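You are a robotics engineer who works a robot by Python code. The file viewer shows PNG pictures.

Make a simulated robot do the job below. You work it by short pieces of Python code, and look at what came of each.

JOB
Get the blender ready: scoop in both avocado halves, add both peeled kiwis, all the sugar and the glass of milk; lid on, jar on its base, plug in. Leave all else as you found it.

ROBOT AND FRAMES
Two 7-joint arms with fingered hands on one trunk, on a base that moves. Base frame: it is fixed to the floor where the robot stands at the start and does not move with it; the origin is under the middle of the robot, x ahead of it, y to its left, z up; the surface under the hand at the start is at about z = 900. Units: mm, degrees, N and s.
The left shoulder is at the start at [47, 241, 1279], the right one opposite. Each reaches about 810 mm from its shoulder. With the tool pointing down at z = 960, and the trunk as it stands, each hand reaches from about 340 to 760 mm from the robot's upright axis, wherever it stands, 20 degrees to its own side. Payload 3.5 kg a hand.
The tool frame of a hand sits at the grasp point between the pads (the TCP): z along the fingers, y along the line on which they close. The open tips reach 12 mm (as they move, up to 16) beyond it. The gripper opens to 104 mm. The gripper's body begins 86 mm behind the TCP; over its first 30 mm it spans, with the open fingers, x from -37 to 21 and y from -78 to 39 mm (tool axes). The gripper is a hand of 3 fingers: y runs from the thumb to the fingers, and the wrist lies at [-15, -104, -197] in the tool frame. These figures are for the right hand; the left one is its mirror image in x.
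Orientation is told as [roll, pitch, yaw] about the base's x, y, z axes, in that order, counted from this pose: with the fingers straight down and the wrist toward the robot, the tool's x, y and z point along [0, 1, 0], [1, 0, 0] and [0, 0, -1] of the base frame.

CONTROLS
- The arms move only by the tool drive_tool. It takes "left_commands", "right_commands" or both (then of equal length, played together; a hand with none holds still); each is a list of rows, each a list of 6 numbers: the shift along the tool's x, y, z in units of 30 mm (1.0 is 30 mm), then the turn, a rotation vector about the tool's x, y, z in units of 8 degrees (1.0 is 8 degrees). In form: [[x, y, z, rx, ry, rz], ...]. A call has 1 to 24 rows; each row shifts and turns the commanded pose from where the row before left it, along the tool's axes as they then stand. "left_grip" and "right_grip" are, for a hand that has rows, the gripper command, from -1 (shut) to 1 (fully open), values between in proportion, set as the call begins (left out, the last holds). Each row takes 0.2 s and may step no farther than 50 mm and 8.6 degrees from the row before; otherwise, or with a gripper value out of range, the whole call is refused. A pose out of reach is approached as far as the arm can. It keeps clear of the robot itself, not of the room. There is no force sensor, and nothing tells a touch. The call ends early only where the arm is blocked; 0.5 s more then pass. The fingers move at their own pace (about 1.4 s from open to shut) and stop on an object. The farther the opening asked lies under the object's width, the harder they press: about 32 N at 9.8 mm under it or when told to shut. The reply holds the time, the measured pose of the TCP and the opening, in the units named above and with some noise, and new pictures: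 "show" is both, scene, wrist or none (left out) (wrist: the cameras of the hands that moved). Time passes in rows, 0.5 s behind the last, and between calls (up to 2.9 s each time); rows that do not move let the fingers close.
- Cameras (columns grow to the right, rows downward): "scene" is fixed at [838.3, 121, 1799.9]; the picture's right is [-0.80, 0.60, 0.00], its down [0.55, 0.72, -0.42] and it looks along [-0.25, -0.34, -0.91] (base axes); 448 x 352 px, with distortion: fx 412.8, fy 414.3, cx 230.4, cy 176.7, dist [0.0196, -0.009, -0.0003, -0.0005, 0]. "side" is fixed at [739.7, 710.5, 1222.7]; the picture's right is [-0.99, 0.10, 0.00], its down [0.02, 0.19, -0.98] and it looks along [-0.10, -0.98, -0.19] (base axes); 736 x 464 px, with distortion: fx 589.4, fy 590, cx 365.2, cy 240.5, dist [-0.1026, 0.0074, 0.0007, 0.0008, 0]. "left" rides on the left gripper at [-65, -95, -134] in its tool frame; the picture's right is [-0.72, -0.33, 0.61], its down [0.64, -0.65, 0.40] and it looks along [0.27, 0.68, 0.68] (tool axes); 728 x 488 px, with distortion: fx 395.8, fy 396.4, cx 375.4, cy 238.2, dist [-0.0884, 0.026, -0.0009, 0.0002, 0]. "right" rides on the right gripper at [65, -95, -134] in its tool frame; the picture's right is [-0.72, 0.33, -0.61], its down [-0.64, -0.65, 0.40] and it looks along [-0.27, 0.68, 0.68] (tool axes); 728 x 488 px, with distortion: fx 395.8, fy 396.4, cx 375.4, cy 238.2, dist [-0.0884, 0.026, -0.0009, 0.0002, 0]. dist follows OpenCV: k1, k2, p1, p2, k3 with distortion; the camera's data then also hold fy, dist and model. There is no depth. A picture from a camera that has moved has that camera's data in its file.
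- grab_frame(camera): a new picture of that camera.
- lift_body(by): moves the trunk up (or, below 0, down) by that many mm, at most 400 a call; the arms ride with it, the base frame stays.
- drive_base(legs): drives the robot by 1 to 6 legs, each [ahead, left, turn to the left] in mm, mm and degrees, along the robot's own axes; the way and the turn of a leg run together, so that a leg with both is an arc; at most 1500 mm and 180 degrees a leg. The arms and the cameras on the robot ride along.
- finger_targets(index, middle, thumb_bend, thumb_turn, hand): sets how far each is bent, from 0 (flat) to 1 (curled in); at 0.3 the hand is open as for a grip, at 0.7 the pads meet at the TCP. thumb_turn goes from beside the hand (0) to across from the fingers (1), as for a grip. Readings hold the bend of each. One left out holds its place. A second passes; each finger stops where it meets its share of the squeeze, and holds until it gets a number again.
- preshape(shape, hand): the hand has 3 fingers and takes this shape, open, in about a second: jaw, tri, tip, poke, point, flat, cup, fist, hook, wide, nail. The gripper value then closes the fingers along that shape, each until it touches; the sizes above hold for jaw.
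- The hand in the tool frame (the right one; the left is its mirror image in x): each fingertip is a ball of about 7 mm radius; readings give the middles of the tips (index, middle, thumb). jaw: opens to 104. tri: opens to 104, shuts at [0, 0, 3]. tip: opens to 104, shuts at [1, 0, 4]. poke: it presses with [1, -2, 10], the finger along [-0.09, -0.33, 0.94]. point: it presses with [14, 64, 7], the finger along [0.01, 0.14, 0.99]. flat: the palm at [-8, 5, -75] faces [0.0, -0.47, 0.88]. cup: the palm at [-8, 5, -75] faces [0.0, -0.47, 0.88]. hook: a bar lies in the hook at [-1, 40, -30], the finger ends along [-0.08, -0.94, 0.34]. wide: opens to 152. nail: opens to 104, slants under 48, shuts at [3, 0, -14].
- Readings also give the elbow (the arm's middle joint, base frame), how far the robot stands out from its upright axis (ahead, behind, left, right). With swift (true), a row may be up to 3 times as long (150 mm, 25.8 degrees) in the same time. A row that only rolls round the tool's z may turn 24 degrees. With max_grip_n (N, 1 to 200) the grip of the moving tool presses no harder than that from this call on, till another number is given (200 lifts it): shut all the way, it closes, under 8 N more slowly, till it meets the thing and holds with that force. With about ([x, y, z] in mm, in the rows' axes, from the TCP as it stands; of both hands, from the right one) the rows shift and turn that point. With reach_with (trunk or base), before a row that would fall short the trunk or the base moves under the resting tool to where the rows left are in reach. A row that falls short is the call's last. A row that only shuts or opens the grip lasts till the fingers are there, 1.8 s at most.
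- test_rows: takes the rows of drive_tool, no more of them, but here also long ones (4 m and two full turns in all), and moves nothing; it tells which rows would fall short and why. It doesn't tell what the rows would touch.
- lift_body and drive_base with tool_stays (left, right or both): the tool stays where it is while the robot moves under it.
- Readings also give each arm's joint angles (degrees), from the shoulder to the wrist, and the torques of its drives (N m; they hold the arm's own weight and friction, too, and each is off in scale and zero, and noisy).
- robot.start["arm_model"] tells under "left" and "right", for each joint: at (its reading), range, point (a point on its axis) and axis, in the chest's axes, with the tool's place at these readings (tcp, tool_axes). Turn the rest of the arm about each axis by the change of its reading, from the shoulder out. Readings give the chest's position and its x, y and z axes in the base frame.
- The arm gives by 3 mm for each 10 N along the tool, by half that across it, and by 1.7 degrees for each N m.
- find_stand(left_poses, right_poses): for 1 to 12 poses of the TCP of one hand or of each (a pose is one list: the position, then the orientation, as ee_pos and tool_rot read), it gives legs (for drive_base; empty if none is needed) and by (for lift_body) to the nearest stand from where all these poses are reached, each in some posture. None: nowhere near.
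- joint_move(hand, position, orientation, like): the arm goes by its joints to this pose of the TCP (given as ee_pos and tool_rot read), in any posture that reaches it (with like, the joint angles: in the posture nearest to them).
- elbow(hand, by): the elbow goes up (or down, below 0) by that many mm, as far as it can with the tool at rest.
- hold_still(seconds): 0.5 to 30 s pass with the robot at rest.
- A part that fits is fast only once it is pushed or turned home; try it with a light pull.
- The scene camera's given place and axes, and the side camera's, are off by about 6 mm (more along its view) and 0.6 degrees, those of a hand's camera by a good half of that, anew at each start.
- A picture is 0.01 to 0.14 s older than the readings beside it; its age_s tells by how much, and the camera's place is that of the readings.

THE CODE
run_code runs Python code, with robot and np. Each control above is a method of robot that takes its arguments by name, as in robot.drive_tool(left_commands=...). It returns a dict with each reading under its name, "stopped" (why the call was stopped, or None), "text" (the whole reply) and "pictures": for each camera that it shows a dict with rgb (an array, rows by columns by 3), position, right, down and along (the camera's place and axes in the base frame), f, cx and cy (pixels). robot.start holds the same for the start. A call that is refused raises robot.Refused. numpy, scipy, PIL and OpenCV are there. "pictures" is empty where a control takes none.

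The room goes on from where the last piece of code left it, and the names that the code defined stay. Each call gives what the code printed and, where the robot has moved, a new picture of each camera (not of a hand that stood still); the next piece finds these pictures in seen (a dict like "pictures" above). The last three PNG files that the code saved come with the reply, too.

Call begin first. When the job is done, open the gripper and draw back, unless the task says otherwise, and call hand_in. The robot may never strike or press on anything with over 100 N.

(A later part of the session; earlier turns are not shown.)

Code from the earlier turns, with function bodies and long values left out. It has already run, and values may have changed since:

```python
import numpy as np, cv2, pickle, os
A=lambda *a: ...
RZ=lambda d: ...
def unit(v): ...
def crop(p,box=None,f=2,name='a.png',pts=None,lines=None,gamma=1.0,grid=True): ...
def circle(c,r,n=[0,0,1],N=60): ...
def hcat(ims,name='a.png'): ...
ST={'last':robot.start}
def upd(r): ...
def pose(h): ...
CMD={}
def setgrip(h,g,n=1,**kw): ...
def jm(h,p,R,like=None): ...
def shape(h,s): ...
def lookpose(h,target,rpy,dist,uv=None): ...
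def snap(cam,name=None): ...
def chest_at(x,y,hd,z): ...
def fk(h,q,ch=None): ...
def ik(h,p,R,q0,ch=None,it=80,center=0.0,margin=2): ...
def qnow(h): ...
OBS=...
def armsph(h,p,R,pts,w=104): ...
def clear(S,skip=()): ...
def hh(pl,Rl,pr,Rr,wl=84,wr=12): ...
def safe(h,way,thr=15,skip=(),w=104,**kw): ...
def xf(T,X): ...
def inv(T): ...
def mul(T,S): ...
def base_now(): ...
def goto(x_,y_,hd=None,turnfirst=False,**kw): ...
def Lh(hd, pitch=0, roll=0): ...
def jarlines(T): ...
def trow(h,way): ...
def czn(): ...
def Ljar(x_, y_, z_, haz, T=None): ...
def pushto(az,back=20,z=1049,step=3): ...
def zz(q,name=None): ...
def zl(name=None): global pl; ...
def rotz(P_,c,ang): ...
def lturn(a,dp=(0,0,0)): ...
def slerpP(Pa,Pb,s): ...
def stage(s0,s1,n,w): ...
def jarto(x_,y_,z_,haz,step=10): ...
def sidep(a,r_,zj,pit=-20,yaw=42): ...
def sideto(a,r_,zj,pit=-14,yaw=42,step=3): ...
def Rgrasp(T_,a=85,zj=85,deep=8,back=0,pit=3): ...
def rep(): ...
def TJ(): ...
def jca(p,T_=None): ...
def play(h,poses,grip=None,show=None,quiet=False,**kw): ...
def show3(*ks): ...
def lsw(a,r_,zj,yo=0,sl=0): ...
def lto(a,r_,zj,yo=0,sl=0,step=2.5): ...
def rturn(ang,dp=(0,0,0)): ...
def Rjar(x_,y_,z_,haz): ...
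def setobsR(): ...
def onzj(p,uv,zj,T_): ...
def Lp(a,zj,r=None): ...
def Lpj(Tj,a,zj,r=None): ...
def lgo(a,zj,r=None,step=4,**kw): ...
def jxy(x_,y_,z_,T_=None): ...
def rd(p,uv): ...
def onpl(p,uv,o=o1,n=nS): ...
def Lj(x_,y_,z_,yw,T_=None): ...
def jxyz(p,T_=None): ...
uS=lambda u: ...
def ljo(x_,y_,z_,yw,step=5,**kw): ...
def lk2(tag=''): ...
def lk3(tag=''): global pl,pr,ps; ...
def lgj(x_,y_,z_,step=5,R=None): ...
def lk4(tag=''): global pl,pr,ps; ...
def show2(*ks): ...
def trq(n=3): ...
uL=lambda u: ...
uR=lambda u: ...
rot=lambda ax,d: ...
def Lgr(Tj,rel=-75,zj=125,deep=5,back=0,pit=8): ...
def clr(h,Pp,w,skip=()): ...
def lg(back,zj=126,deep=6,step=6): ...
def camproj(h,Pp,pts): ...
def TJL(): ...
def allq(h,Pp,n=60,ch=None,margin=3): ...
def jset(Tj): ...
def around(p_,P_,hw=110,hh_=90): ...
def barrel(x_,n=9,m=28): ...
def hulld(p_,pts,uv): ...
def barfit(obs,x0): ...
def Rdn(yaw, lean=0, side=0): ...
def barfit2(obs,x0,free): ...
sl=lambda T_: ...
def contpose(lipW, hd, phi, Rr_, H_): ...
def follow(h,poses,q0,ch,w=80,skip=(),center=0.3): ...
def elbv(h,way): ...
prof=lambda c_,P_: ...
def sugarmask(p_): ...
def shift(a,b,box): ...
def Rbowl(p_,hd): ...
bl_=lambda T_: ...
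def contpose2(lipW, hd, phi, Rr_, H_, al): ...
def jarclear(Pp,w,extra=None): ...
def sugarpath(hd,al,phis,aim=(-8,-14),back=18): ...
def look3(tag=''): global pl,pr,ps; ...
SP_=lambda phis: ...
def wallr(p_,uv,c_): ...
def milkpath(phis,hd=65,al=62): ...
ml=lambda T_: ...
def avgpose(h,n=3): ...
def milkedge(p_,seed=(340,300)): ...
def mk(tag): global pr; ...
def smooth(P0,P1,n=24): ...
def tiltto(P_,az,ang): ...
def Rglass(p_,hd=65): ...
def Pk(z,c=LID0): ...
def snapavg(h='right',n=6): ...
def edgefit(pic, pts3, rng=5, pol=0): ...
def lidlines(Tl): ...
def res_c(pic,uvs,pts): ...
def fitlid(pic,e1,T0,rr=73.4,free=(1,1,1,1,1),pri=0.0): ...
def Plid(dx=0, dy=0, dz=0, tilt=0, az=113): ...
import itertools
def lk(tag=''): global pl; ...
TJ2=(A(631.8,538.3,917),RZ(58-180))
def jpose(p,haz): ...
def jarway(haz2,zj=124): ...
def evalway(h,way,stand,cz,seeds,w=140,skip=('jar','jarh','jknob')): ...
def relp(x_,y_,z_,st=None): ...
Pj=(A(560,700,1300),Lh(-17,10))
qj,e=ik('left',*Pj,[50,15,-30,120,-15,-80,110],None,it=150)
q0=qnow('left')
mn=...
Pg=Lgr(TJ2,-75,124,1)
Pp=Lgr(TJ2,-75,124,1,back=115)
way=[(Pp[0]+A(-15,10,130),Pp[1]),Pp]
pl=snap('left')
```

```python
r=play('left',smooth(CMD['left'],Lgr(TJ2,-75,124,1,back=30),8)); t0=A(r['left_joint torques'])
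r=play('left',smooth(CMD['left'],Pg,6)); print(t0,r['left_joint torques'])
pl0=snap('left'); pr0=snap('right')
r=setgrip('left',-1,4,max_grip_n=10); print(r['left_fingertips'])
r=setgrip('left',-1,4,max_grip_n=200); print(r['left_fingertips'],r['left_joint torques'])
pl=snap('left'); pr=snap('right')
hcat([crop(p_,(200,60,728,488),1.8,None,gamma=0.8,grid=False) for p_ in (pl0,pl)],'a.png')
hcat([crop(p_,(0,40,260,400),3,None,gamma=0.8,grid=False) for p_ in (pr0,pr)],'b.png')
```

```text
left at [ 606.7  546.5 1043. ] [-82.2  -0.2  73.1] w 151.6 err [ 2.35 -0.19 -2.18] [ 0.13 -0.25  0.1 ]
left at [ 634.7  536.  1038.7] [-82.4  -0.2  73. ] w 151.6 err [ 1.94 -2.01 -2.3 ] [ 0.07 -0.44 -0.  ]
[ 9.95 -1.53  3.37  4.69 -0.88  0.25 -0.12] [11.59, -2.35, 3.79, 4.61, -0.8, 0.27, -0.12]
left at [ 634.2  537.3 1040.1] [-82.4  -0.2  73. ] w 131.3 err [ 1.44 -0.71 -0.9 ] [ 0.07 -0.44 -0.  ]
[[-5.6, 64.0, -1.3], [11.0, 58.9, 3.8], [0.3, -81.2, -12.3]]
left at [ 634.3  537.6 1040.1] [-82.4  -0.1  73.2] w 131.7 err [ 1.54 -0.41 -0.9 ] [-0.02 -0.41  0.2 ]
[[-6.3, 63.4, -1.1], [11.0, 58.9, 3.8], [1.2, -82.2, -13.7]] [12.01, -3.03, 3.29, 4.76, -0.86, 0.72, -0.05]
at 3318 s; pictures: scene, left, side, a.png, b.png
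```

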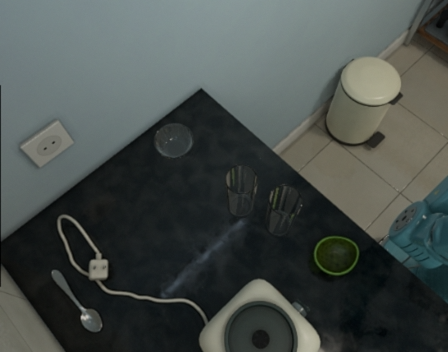

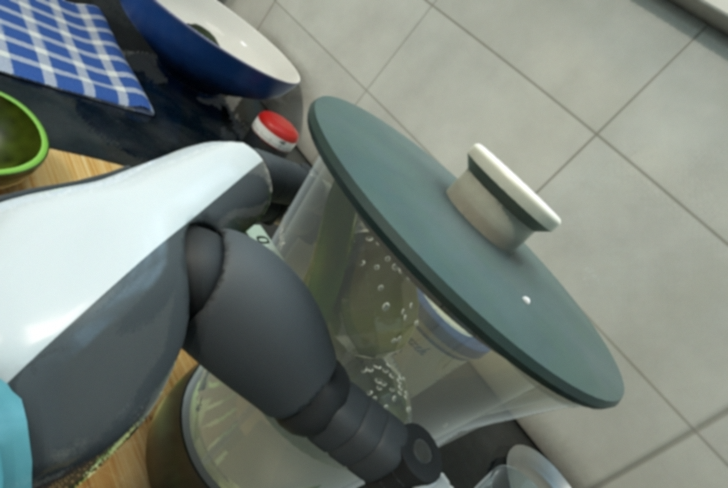

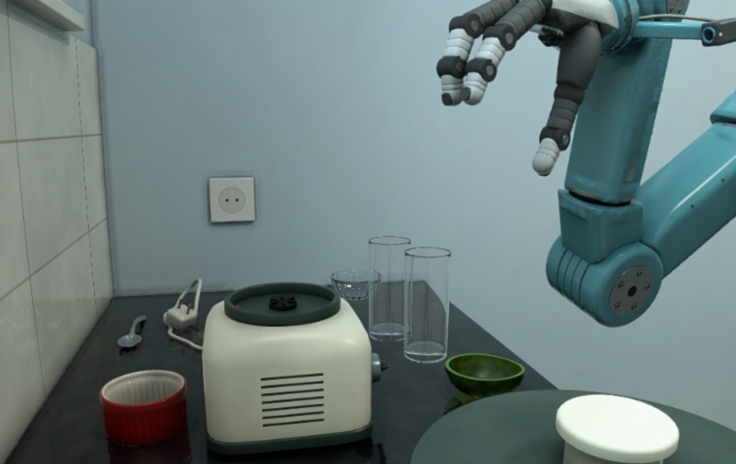

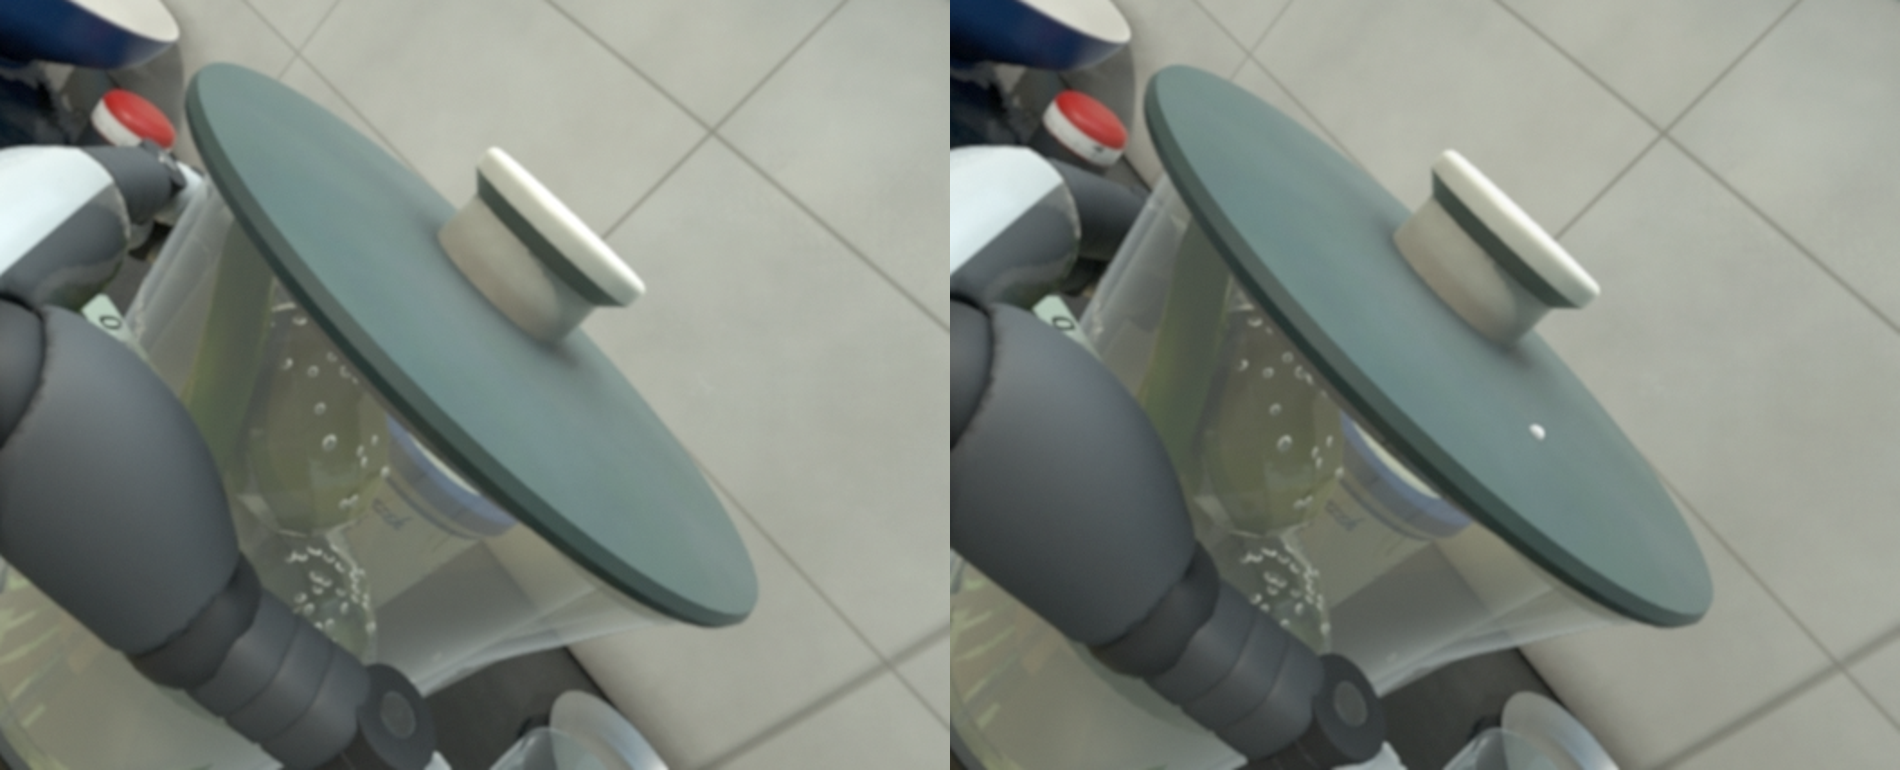

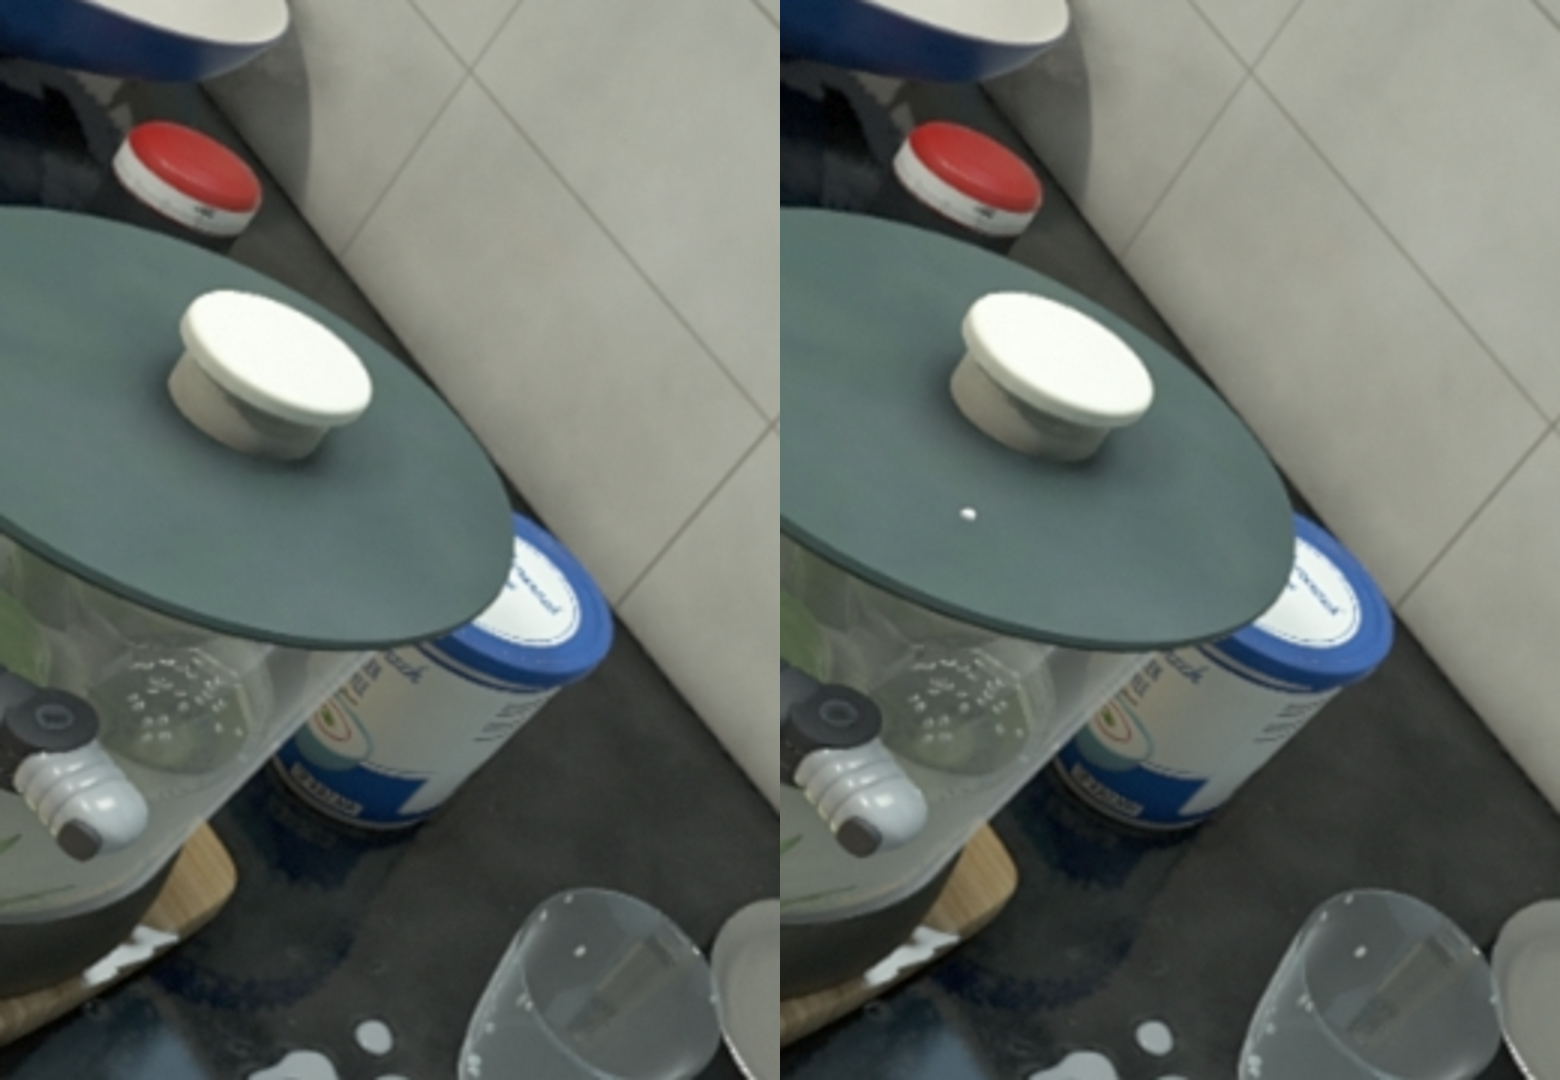

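```python
r=setgrip('left',1,4); print(r['left_fingertips'])
Pg=Lgr(TJ2,-75,124,-4); Pg=(Pg[0]-Pg[1][:,1]*2.0,Pg[1])
r=play('left',smooth(CMD['left'],Pg,4))
r=setgrip('left',-1,4,max_grip_n=10); print(r['left_fingertips'])
r=setgrip('left',-1,4,max_grip_n=200); print(r['left_fingertips'],r['left_joint torques'])
pl=snap('left'); pr=snap('right')
hcat([crop(pl,(200,60,728,488),1.8,None,gamma=0.8,grid=False),crop(pr,(0,40,260,400),2.14,None,gamma=0.8,grid=False)],'b.png')
```

```text
left at [ 633.8  537.3 1040. ] [-82.3  -0.2  73.1] w 152.1 err [ 1.04 -0.71 -1.  ] [ 0.1  -0.35  0.1 ]
[[-6.7, 82.7, -15.0], [10.4, 83.4, -13.3], [-0.6, -84.2, -15.9]]
left at [ 629.2  538.6 1040.4] [-82.4  -0.2  73.2] w 152.1 err [ 1.81  1.04 -0.6 ] [ 0.08 -0.44  0.2 ]
left at [ 628.7  538.4 1040.4] [-82.4  -0.1  73.1] w 111.1 err [ 1.31  0.84 -0.6 ] [-0.02 -0.41  0.1 ]
[[-5.9, 64.6, 0.1], [11.3, 60.2, 3.1], [0.1, -61.1, 0.0]]
left at [ 629.8  536.2 1040.3] [-82.3  -0.3  73.2] w 101.8 err [ 2.41 -1.36 -0.7 ] [ 0.2  -0.37  0.2 ]
[[-4.6, 62.9, 0.3], [12.2, 60.3, 3.3], [0.0, -60.9, 1.9]] [12.48, -2.38, 4.44, 4.15, -1.01, 0.07, -0.03]
at 3328 s; pictures: scene, left, side, b.png
```

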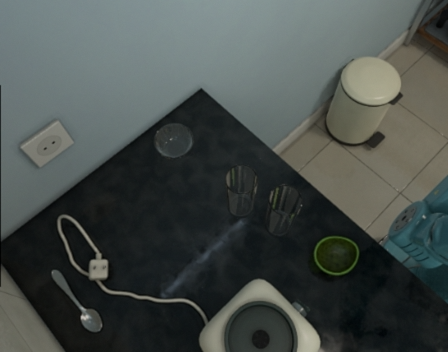

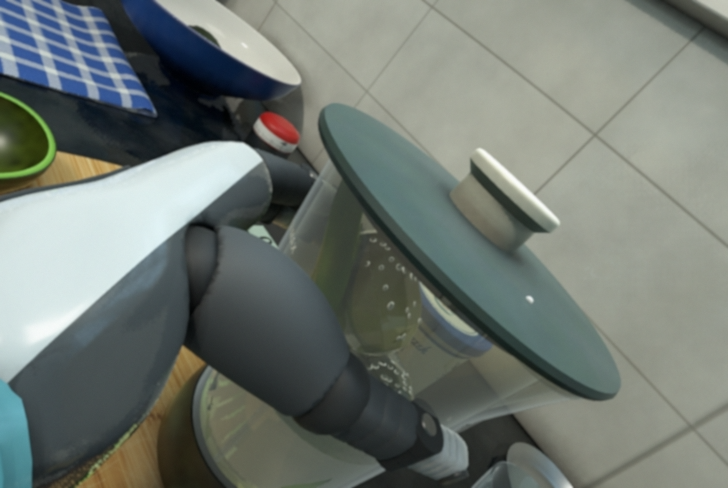

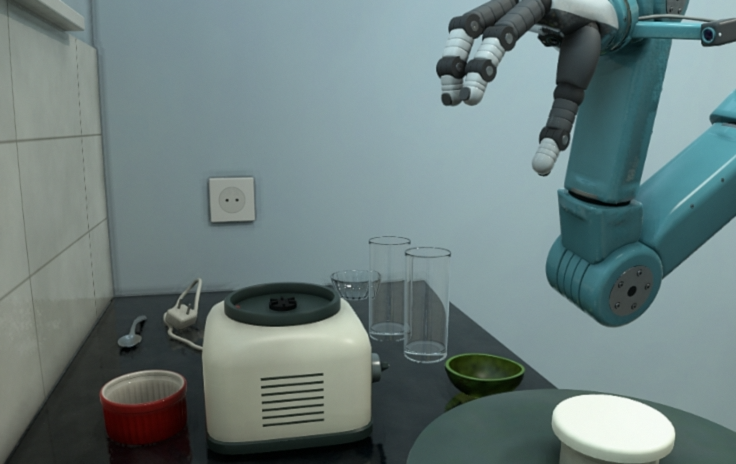

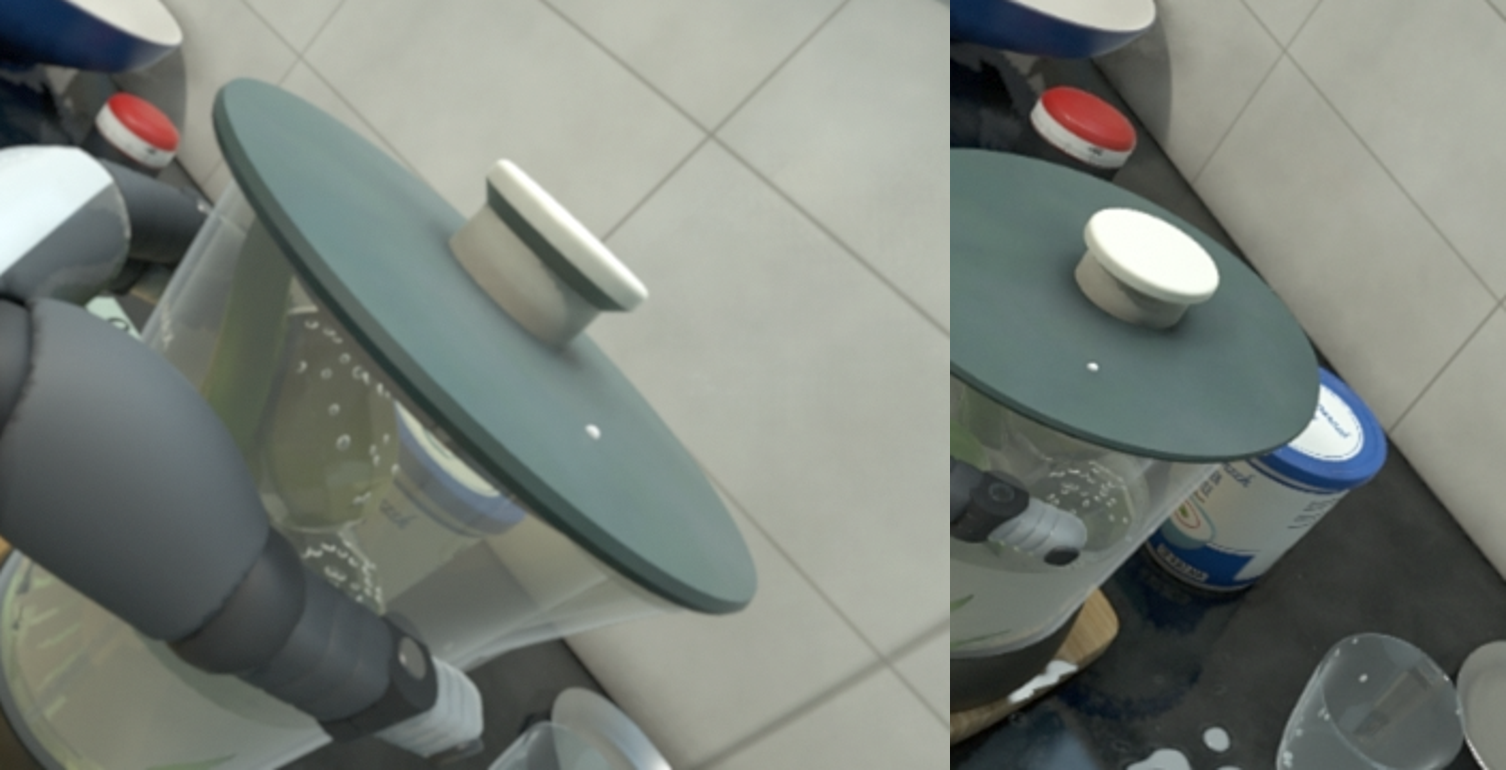

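```python
plg=pl; Pg0=CMD['left']
JinL=mul(inv(Pg0),TJ2)
r=play('left',smooth(CMD['left'],(Pg0[0]+A(0,0,20),Pg0[1]),10)); print(r['left_fingertips'],r['left_joint torques'])
pl1=snap('left'); upd(robot.hold_still(seconds=2)); pl2=snap('left'); pr=snap('right'); print(ST['last']['left_fingertips'])
hcat([crop(p_,(140,80,660,488),1.25,None,gamma=0.8,grid=True) for p_ in (plg,pl1,pl2)],'b.png')
crop(pr,(0,40,260,400),3,'a.png',gamma=0.8,grid=False)
```

```text
left at [ 630.7  536.5 1060.7] [-82.2  -0.1  73.1] w 101.4 err [ 3.31 -1.06 -0.3 ] [ 0.04 -0.22  0.1 ]
[[-4.6, 62.9, 0.3], [13.1, 59.7, 4.0], [-0.1, -60.8, 1.0]] [16.54, -4.14, 5.85, 8.35, -2.48, 1.12, 0.15]
[[-4.7, 62.5, 0.4], [13.1, 59.7, 4.0], [-0.1, -60.8, 1.0]]
at 3336 s; pictures: scene, left, side, b.png, a.png
```

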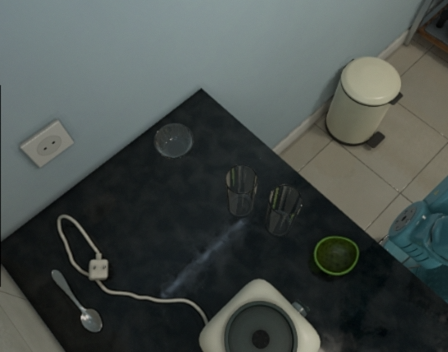

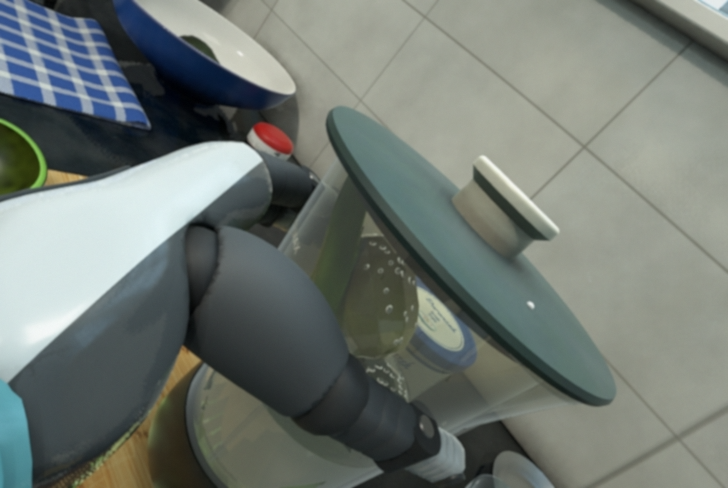

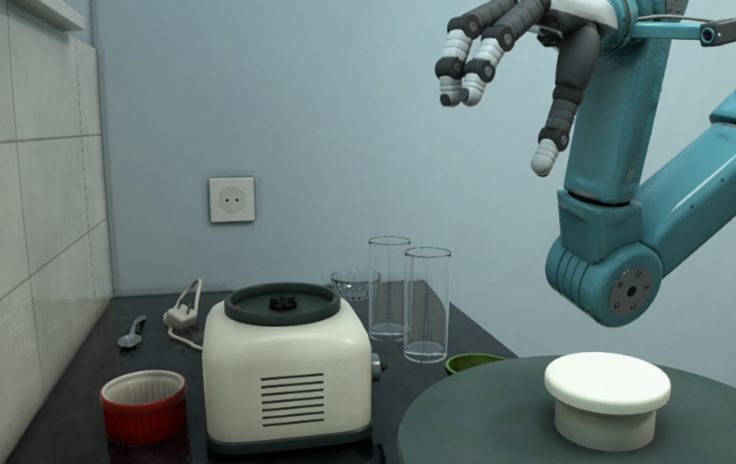

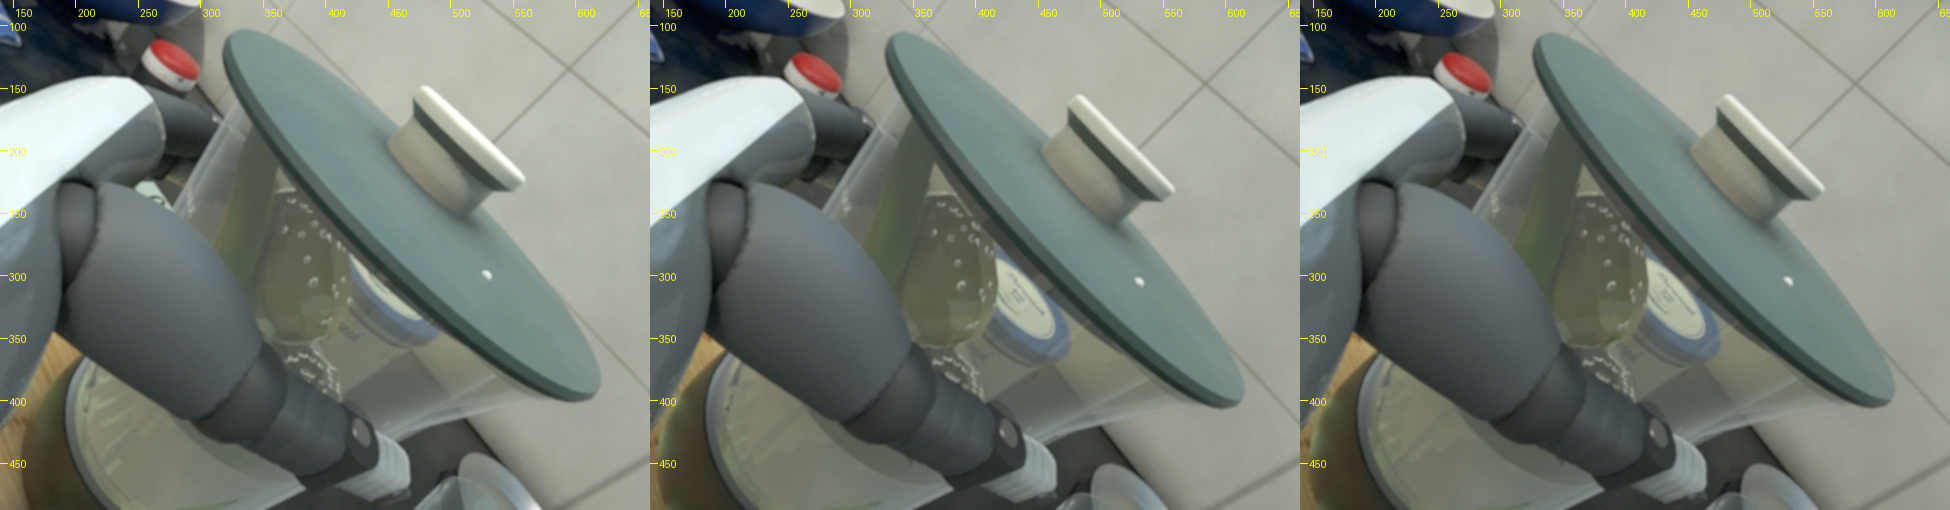

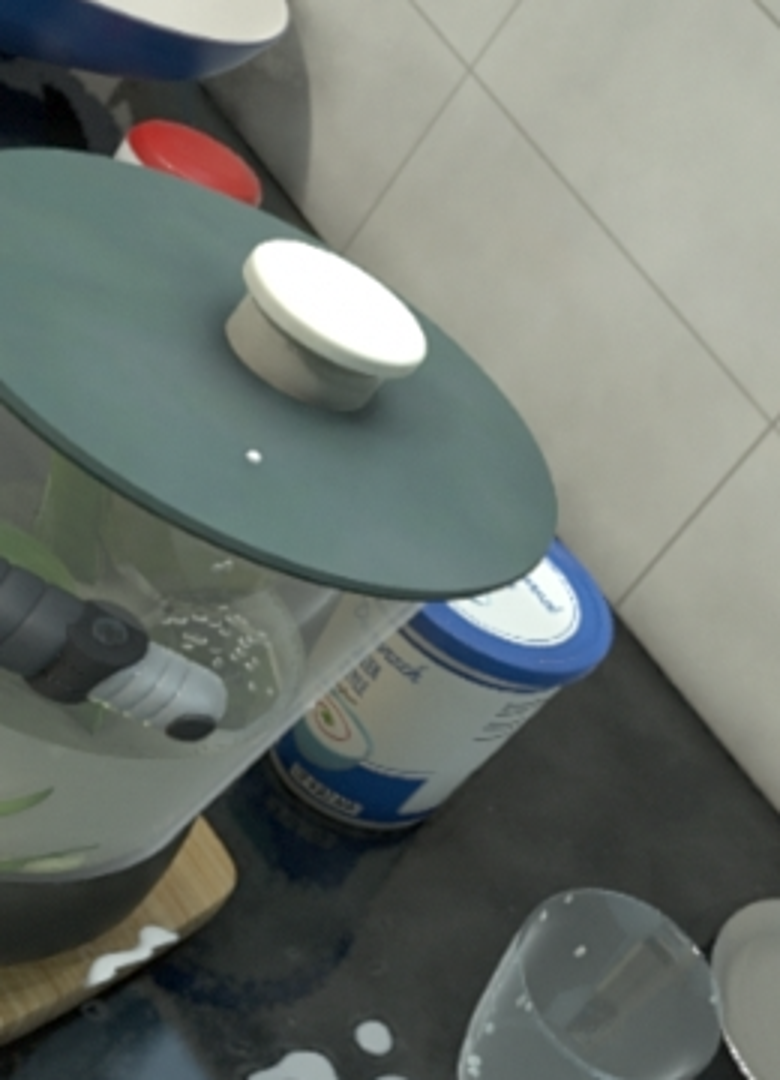

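```python
r=play('left',smooth(CMD['left'],(Pg0[0]+A(0,0,160),Pg0[1]),20)); print(r['left_fingertips'],r['left_joint torques'],qnow('left'))
pl3=snap('left'); ps=snap('side'); pr=snap('right')
def jl2(T): return jarlines(T)[1:3]+[xf(T,circle(A(0,0,177.5),73.4)),xf(T,circle(A(0,0,199.7),21.2))]+jarlines(T)[3::2]
Tj_=mul(CMD['left'],JinL)
crop(pl3,(130,80,660,488),3,'a.png',gamma=0.8,lines=jl2(Tj_))
crop(pr,(0,0,360,400),3,'b.png',gamma=0.8,lines=jl2(Tj_))
```

```text
left at [ 628.8  537.7 1199.7] [-82.3  -0.1  73.3] w 101.4 err [ 1.41  0.14 -1.3 ] [ 0.01 -0.32  0.3 ]
[[-4.6, 61.5, -0.5], [13.1, 59.7, 4.0], [2.1, -60.6, 1.5]] [17.65, -3.53, 6.13, 7.32, -2.38, 2.1, 0.27] [ 51.1   5.6 -49.7 106.7 -25.5 -78.1 135.9]
at 3344 s; pictures: scene, left, side, a.png, b.png
```

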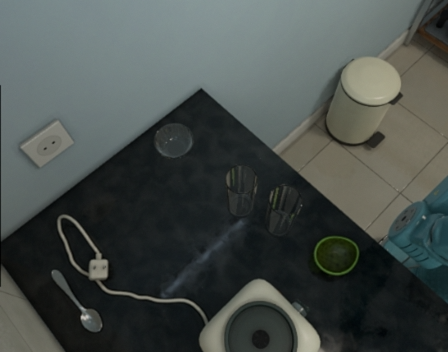

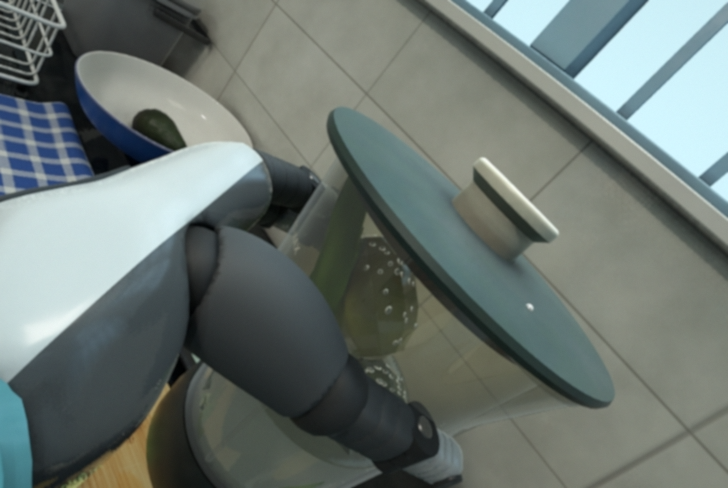

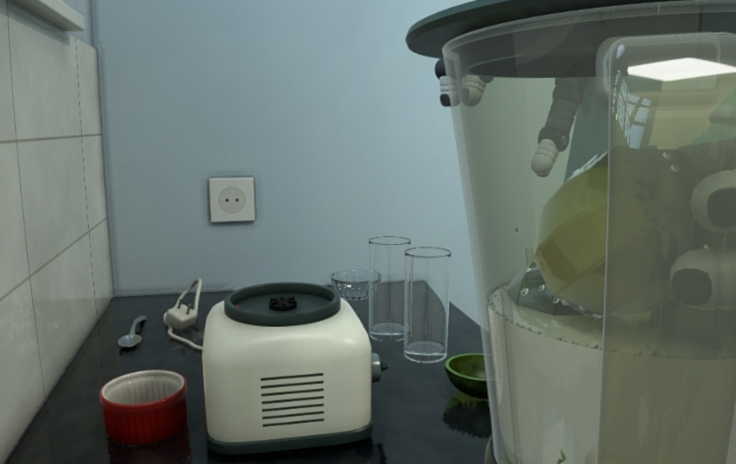

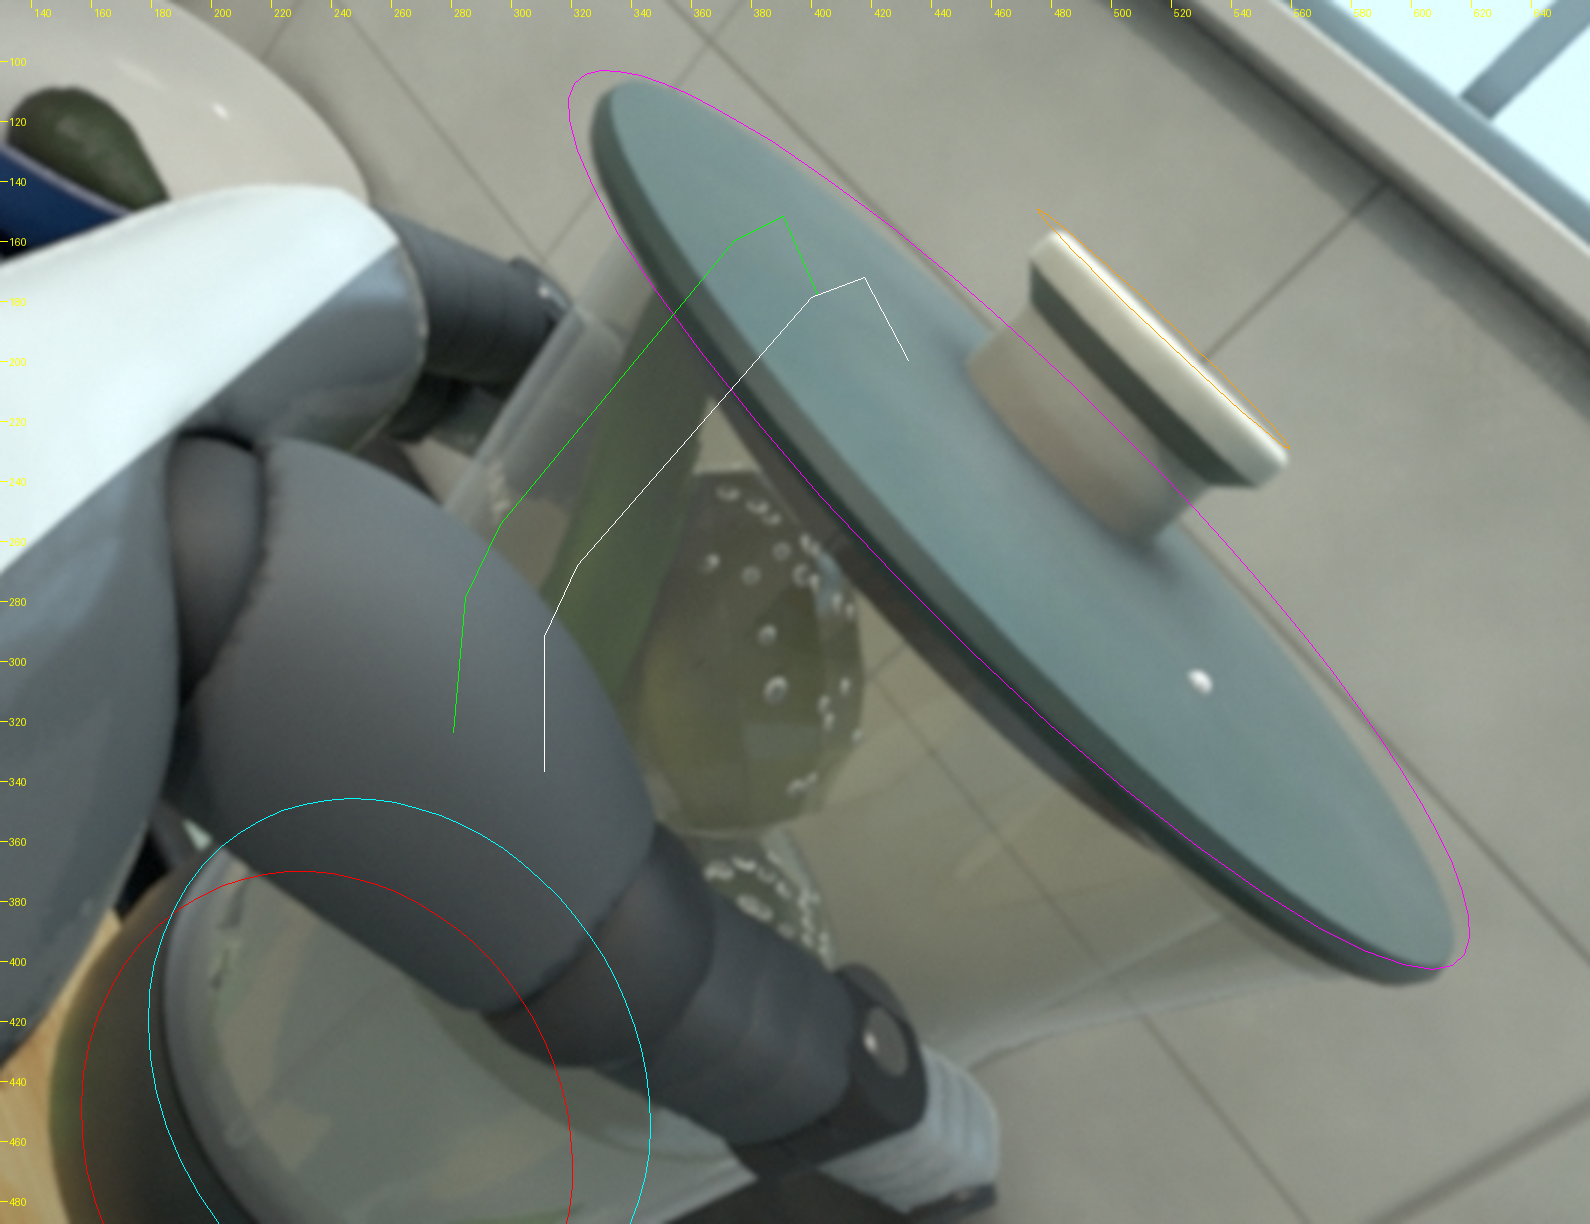

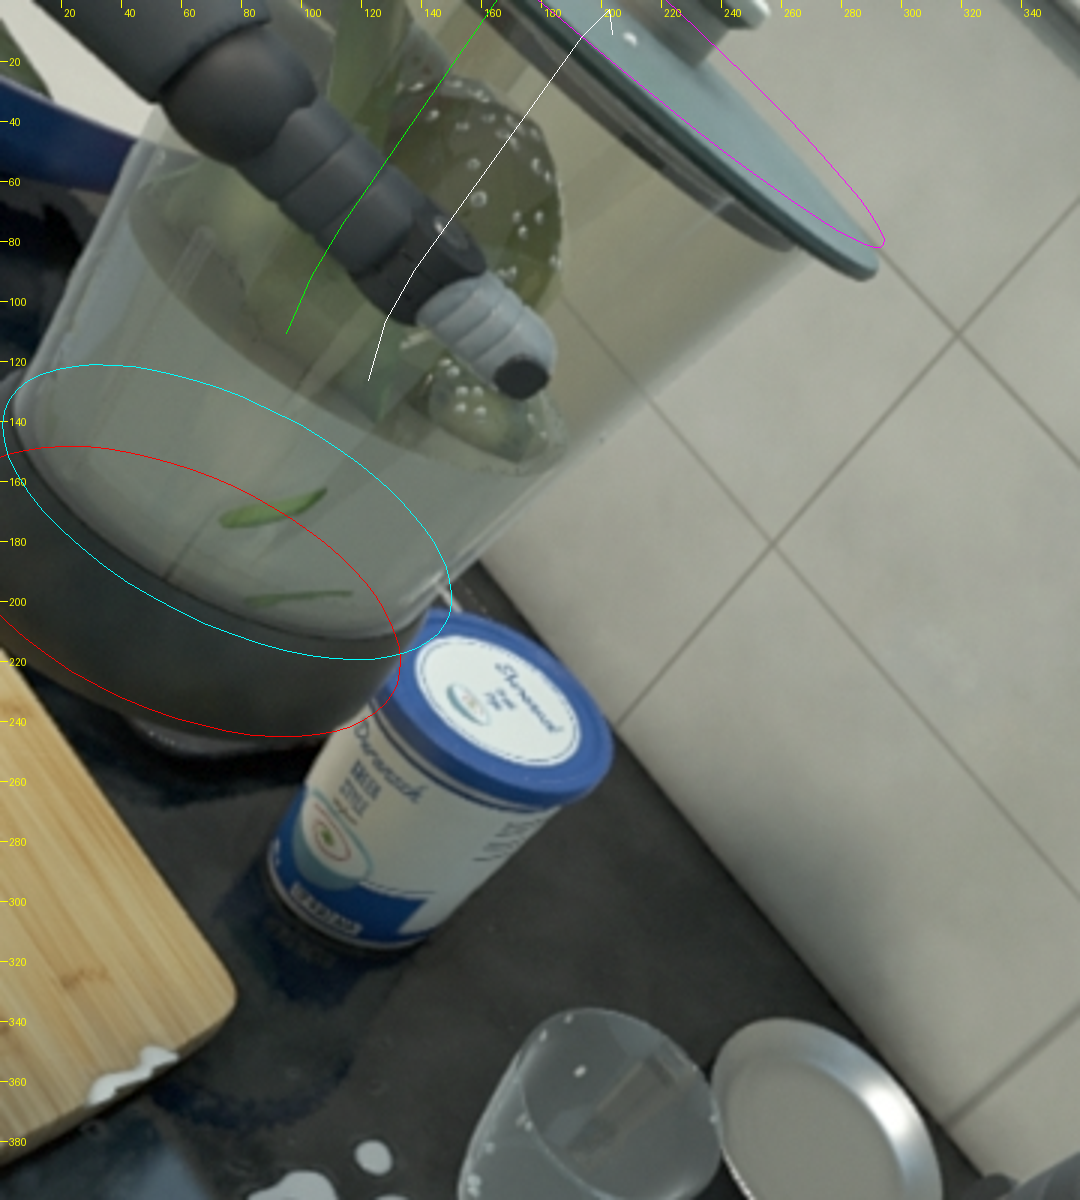

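```python
print(ST['last']['left_elbow'],ST['last']['right_elbow'])
relL=mul(inv((A(*base_now()[:2],0),RZ(base_now()[2]))),CMD['left'])
goto(135,10,5,turnfirst=True)
r=ST['last']; print(r['stopped'],r['left_fingertips'],r['left_elbow'],r['right_elbow'],pose('left')[0],pose('right')[0],czn())
print(mul((A(*base_now()[:2],0),RZ(base_now()[2])),relL)[0],CMD['left'][0])
pl4=snap('left'); pr=snap('right'); ps=snap('side')
```

```text
[242.1, 659.6, 1062.5] [428.5, 144.9, 1068.1]
base [131.3, 11.9, 5.0]
None [[-4.6, 61.5, -0.5], [14.6, 60.2, 4.1], [2.1, -60.6, 1.5]] [393.8, 286.4, 1063.0] [435.4, -261.1, 1069.4] [ 732.4   63.7 1200.2] [ 651.3 -140.9 1220.3] 1259.5
[ 729.02   65.07 1201.  ] [ 732.4   63.7 1200.2]
at 3351 s; pictures: scene, right, left, side
```

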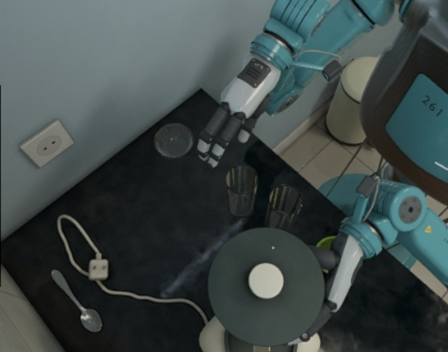

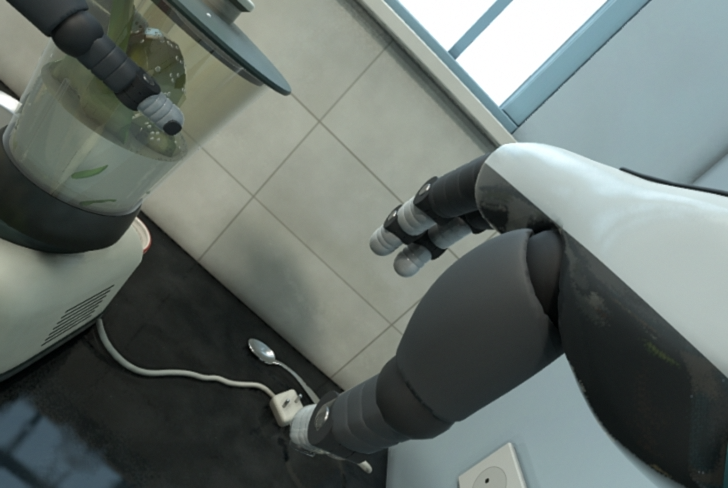

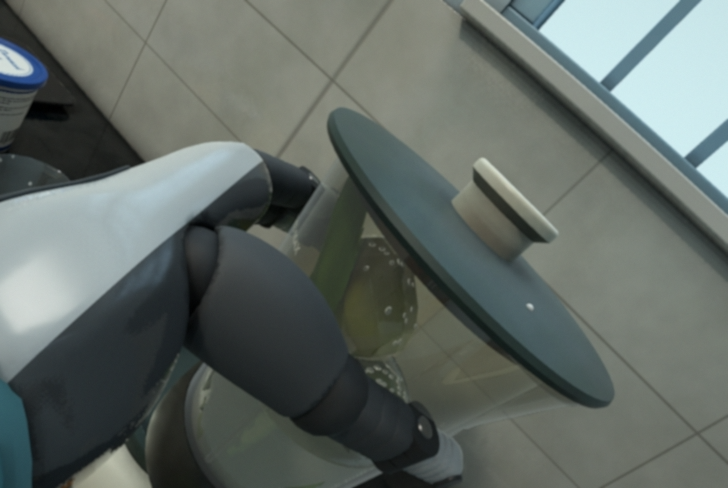

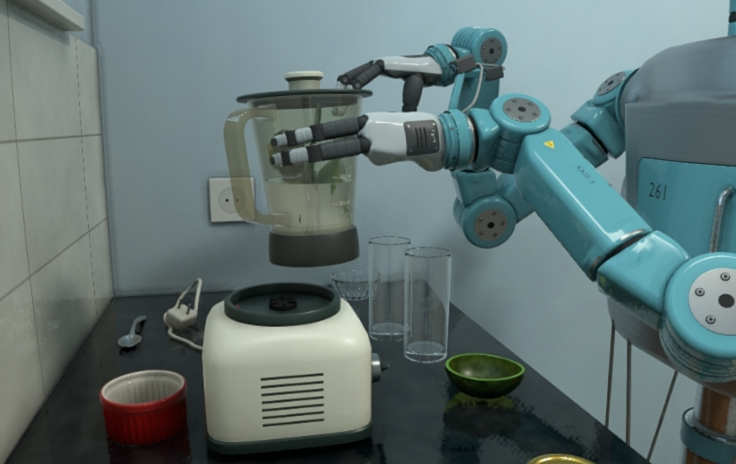

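```python
st_=base_now(); cz_=czn()
OBS['jar']=(750,85,100,1280); OBS.pop('jarh',None); OBS.pop('jknob',None)
tg=A(767,107,1045); res=[]; ch=chest_at(*st_,cz_)
for yaw,lean,sd in itertools.product((0,20,40,60,80),(10,25,40,55),(-30,-15,0,15,30)):
    R_=Rdn(yaw,lean,sd)
    for uv in ((235,200),(150,130),(130,280),(330,90)):
        for d_ in (260,320):
            Pl=lookpose('right',tg,R_,d_,uv); cam=Pl[0]+R_@A(65,-95,-134); v=unit(tg-cam); el=np.degrees(np.arcsin(v[2]))
            if not (-32<el<5): continue
            cl=clear(armsph('right',*Pl,None,80)); 
            if min(v_[0] for v_ in cl.values())<30: continue
            if hh(*CMD['left'],*Pl,130,80)[0]<60: continue
            q_,e_=ik('right',*Pl,qnow('right'),ch,it=60)
            if e_>1: continue
            pts=fk('right',q_,ch)[2]; cl=clear(armsph('right',*Pl,pts,80)); mc=min(v_[0] for v_ in cl.values())
            ahead=(RZ(-st_[2])@(pts[5]-A(*st_[:2],0)))[0]
            if mc>30 and ahead>230: res.append((Pl,(yaw,lean,sd),uv,d_,round(np.degrees(np.arctan2(-v[1],-v[0]))%360),round(el),mc,round(ahead),np.round(q_).astype(int).tolist()))
print(len(res)); res.sort(key=lambda o:o[4])
for i,o in enumerate(res[:40]): print(i,o[0][0].round(),*o[1:])
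```

```text
18
0 [ 724.  -95. 1073.] (20, 25, 15) (150, 130) 320 230 -22 35 430 [34, 8, -2, 110, 32, -77, 0]
1 [ 754.  -73. 1107.] (20, 40, 30) (130, 280) 320 236 -21 35 463 [35, 6, 4, 98, 54, -62, -14]
2 [ 756.  -99. 1076.] (40, 40, 0) (150, 130) 320 236 -13 50 452 [33, 15, -4, 101, 52, -56, -26]
3 [ 766.  -91. 1112.] (40, 25, 0) (150, 130) 320 238 -28 42 486 [48, 12, -6, 95, 41, -78, -17]
4 [ 747. -100. 1030.] (20, 25, 30) (150, 130) 320 240 -14 36 475 [34, 8, 6, 92, 51, -70, -12]
5 [ 746. -100. 1053.] (20, 10, 30) (150, 130) 320 243 -26 49 505 [45, 7, 5, 87, 42, -87, -1]
6 [ 786.  -92. 1103.] (60, 40, -15) (150, 130) 320 243 -15 42 495 [43, 18, -7, 90, 64, -57, -46]
7 [ 793. -100. 1043.] (40, 40, 15) (150, 130) 320 248 -9 35 523 [42, 13, 1, 74, 72, -61, -45]
8 [ 796.  -98. 1073.] (40, 25, 15) (150, 130) 320 250 -22 60 548 [53, 11, 0, 72, 56, -76, -30]
9 [ 808.  -82. 1122.] (80, 40, -30) (150, 130) 320 251 -15 32 533 [50, 18, -9, 77, 79, -58, -70]
10 [ 806.  -75. 1086.] (40, 55, 30) (130, 280) 320 254 -9 47 570 [54, 9, 8, 49, 92, -70, -66]
11 [ 816.  -66. 1107.] (40, 40, 30) (130, 280) 320 256 -21 44 588 [61, 8, 7, 50, 75, -73, -47]
12 [ 827.  -90. 1076.] (60, 40, 0) (150, 130) 320 256 -13 59 578 [58, 13, -2, 55, 77, -67, -64]
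13 [ 825.  -93. 1039.] (60, 55, 0) (150, 130) 320 256 1 36 568 [53, 12, 2, 44, 98, -65, -88]
14 [ 834.  -79. 1112.] (60, 25, 0) (150, 130) 320 258 -28 51 602 [70, 10, -7, 49, 61, -76, -52]
15 [ 819.  -94. 1030.] (40, 25, 30) (150, 130) 320 260 -14 68 606 [68, 10, 5, 29, 67, -74, -51]
16 [ 853.  -74. 1103.] (80, 40, -15) (150, 130) 320 263 -15 51 623 [78, 10, -4, 20, 84, -72, -94]
17 [ 856.  -54. 1143.] (80, 25, -15) (150, 130) 320 264 -30 31 635 [91, 6, -10, 11, 70, -72, -87]
at 3351 s; pictures: none, as the robot has not moved
```

```python
PRV=res[2][0]
way=[(A(740,-125,1160),Rdn(32,38,0)),PRV]
print(trow('right',way)[:100]); safe('right',way,thr=20,w=80)
print(ST['last']['right_elbow'])
# carry the jar to above the seat
Tj_=mul(CMD['left'],JinL); haz=np.degrees(np.arctan2(-Tj_[1][1,0],-Tj_[1][0,0])); print(Tj_[0],haz)
r=play('left',smooth(CMD['left'],Ljar(772,103,1060,haz),14))
pr=snap('right'); ps=snap('side'); pl=snap('left')
Tj_=mul(CMD['left'],JinL)
seat=[circle(A(767.3,106.6,1039.5),55)]
crop(ps,(200,60,400,340),5,'a.png',gamma=0.8,lines=jl2(Tj_)[:4]+seat)
crop(pr,(30,0,330,220),5,'b.png',gamma=0.6,lines=jl2(Tj_)[:3]+seat)
```

```text
every row is in reach
right fingertips at the last pose, as now bent (base frame): [[780.0, -69.0, 1
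right at [ 754.1  -98.9 1074. ] [  0.1 -39.8  39.7] w 80.8 err [-1.98 -0.08 -2.35] [-0.07  0.2  -0.24]
[370.6, -269.1, 1005.9]
[ 737.22   63.03 1076.21] 42.80008726640961
left at [ 768.8  103.7 1182.5] [-82.2   0.   57.8] w 101.4 err [ 1.25  0.26 -1.5 ] [-0.11 -0.17 -0.  ]
at 3360 s; pictures: scene, right, left, side, a.png, b.png
```

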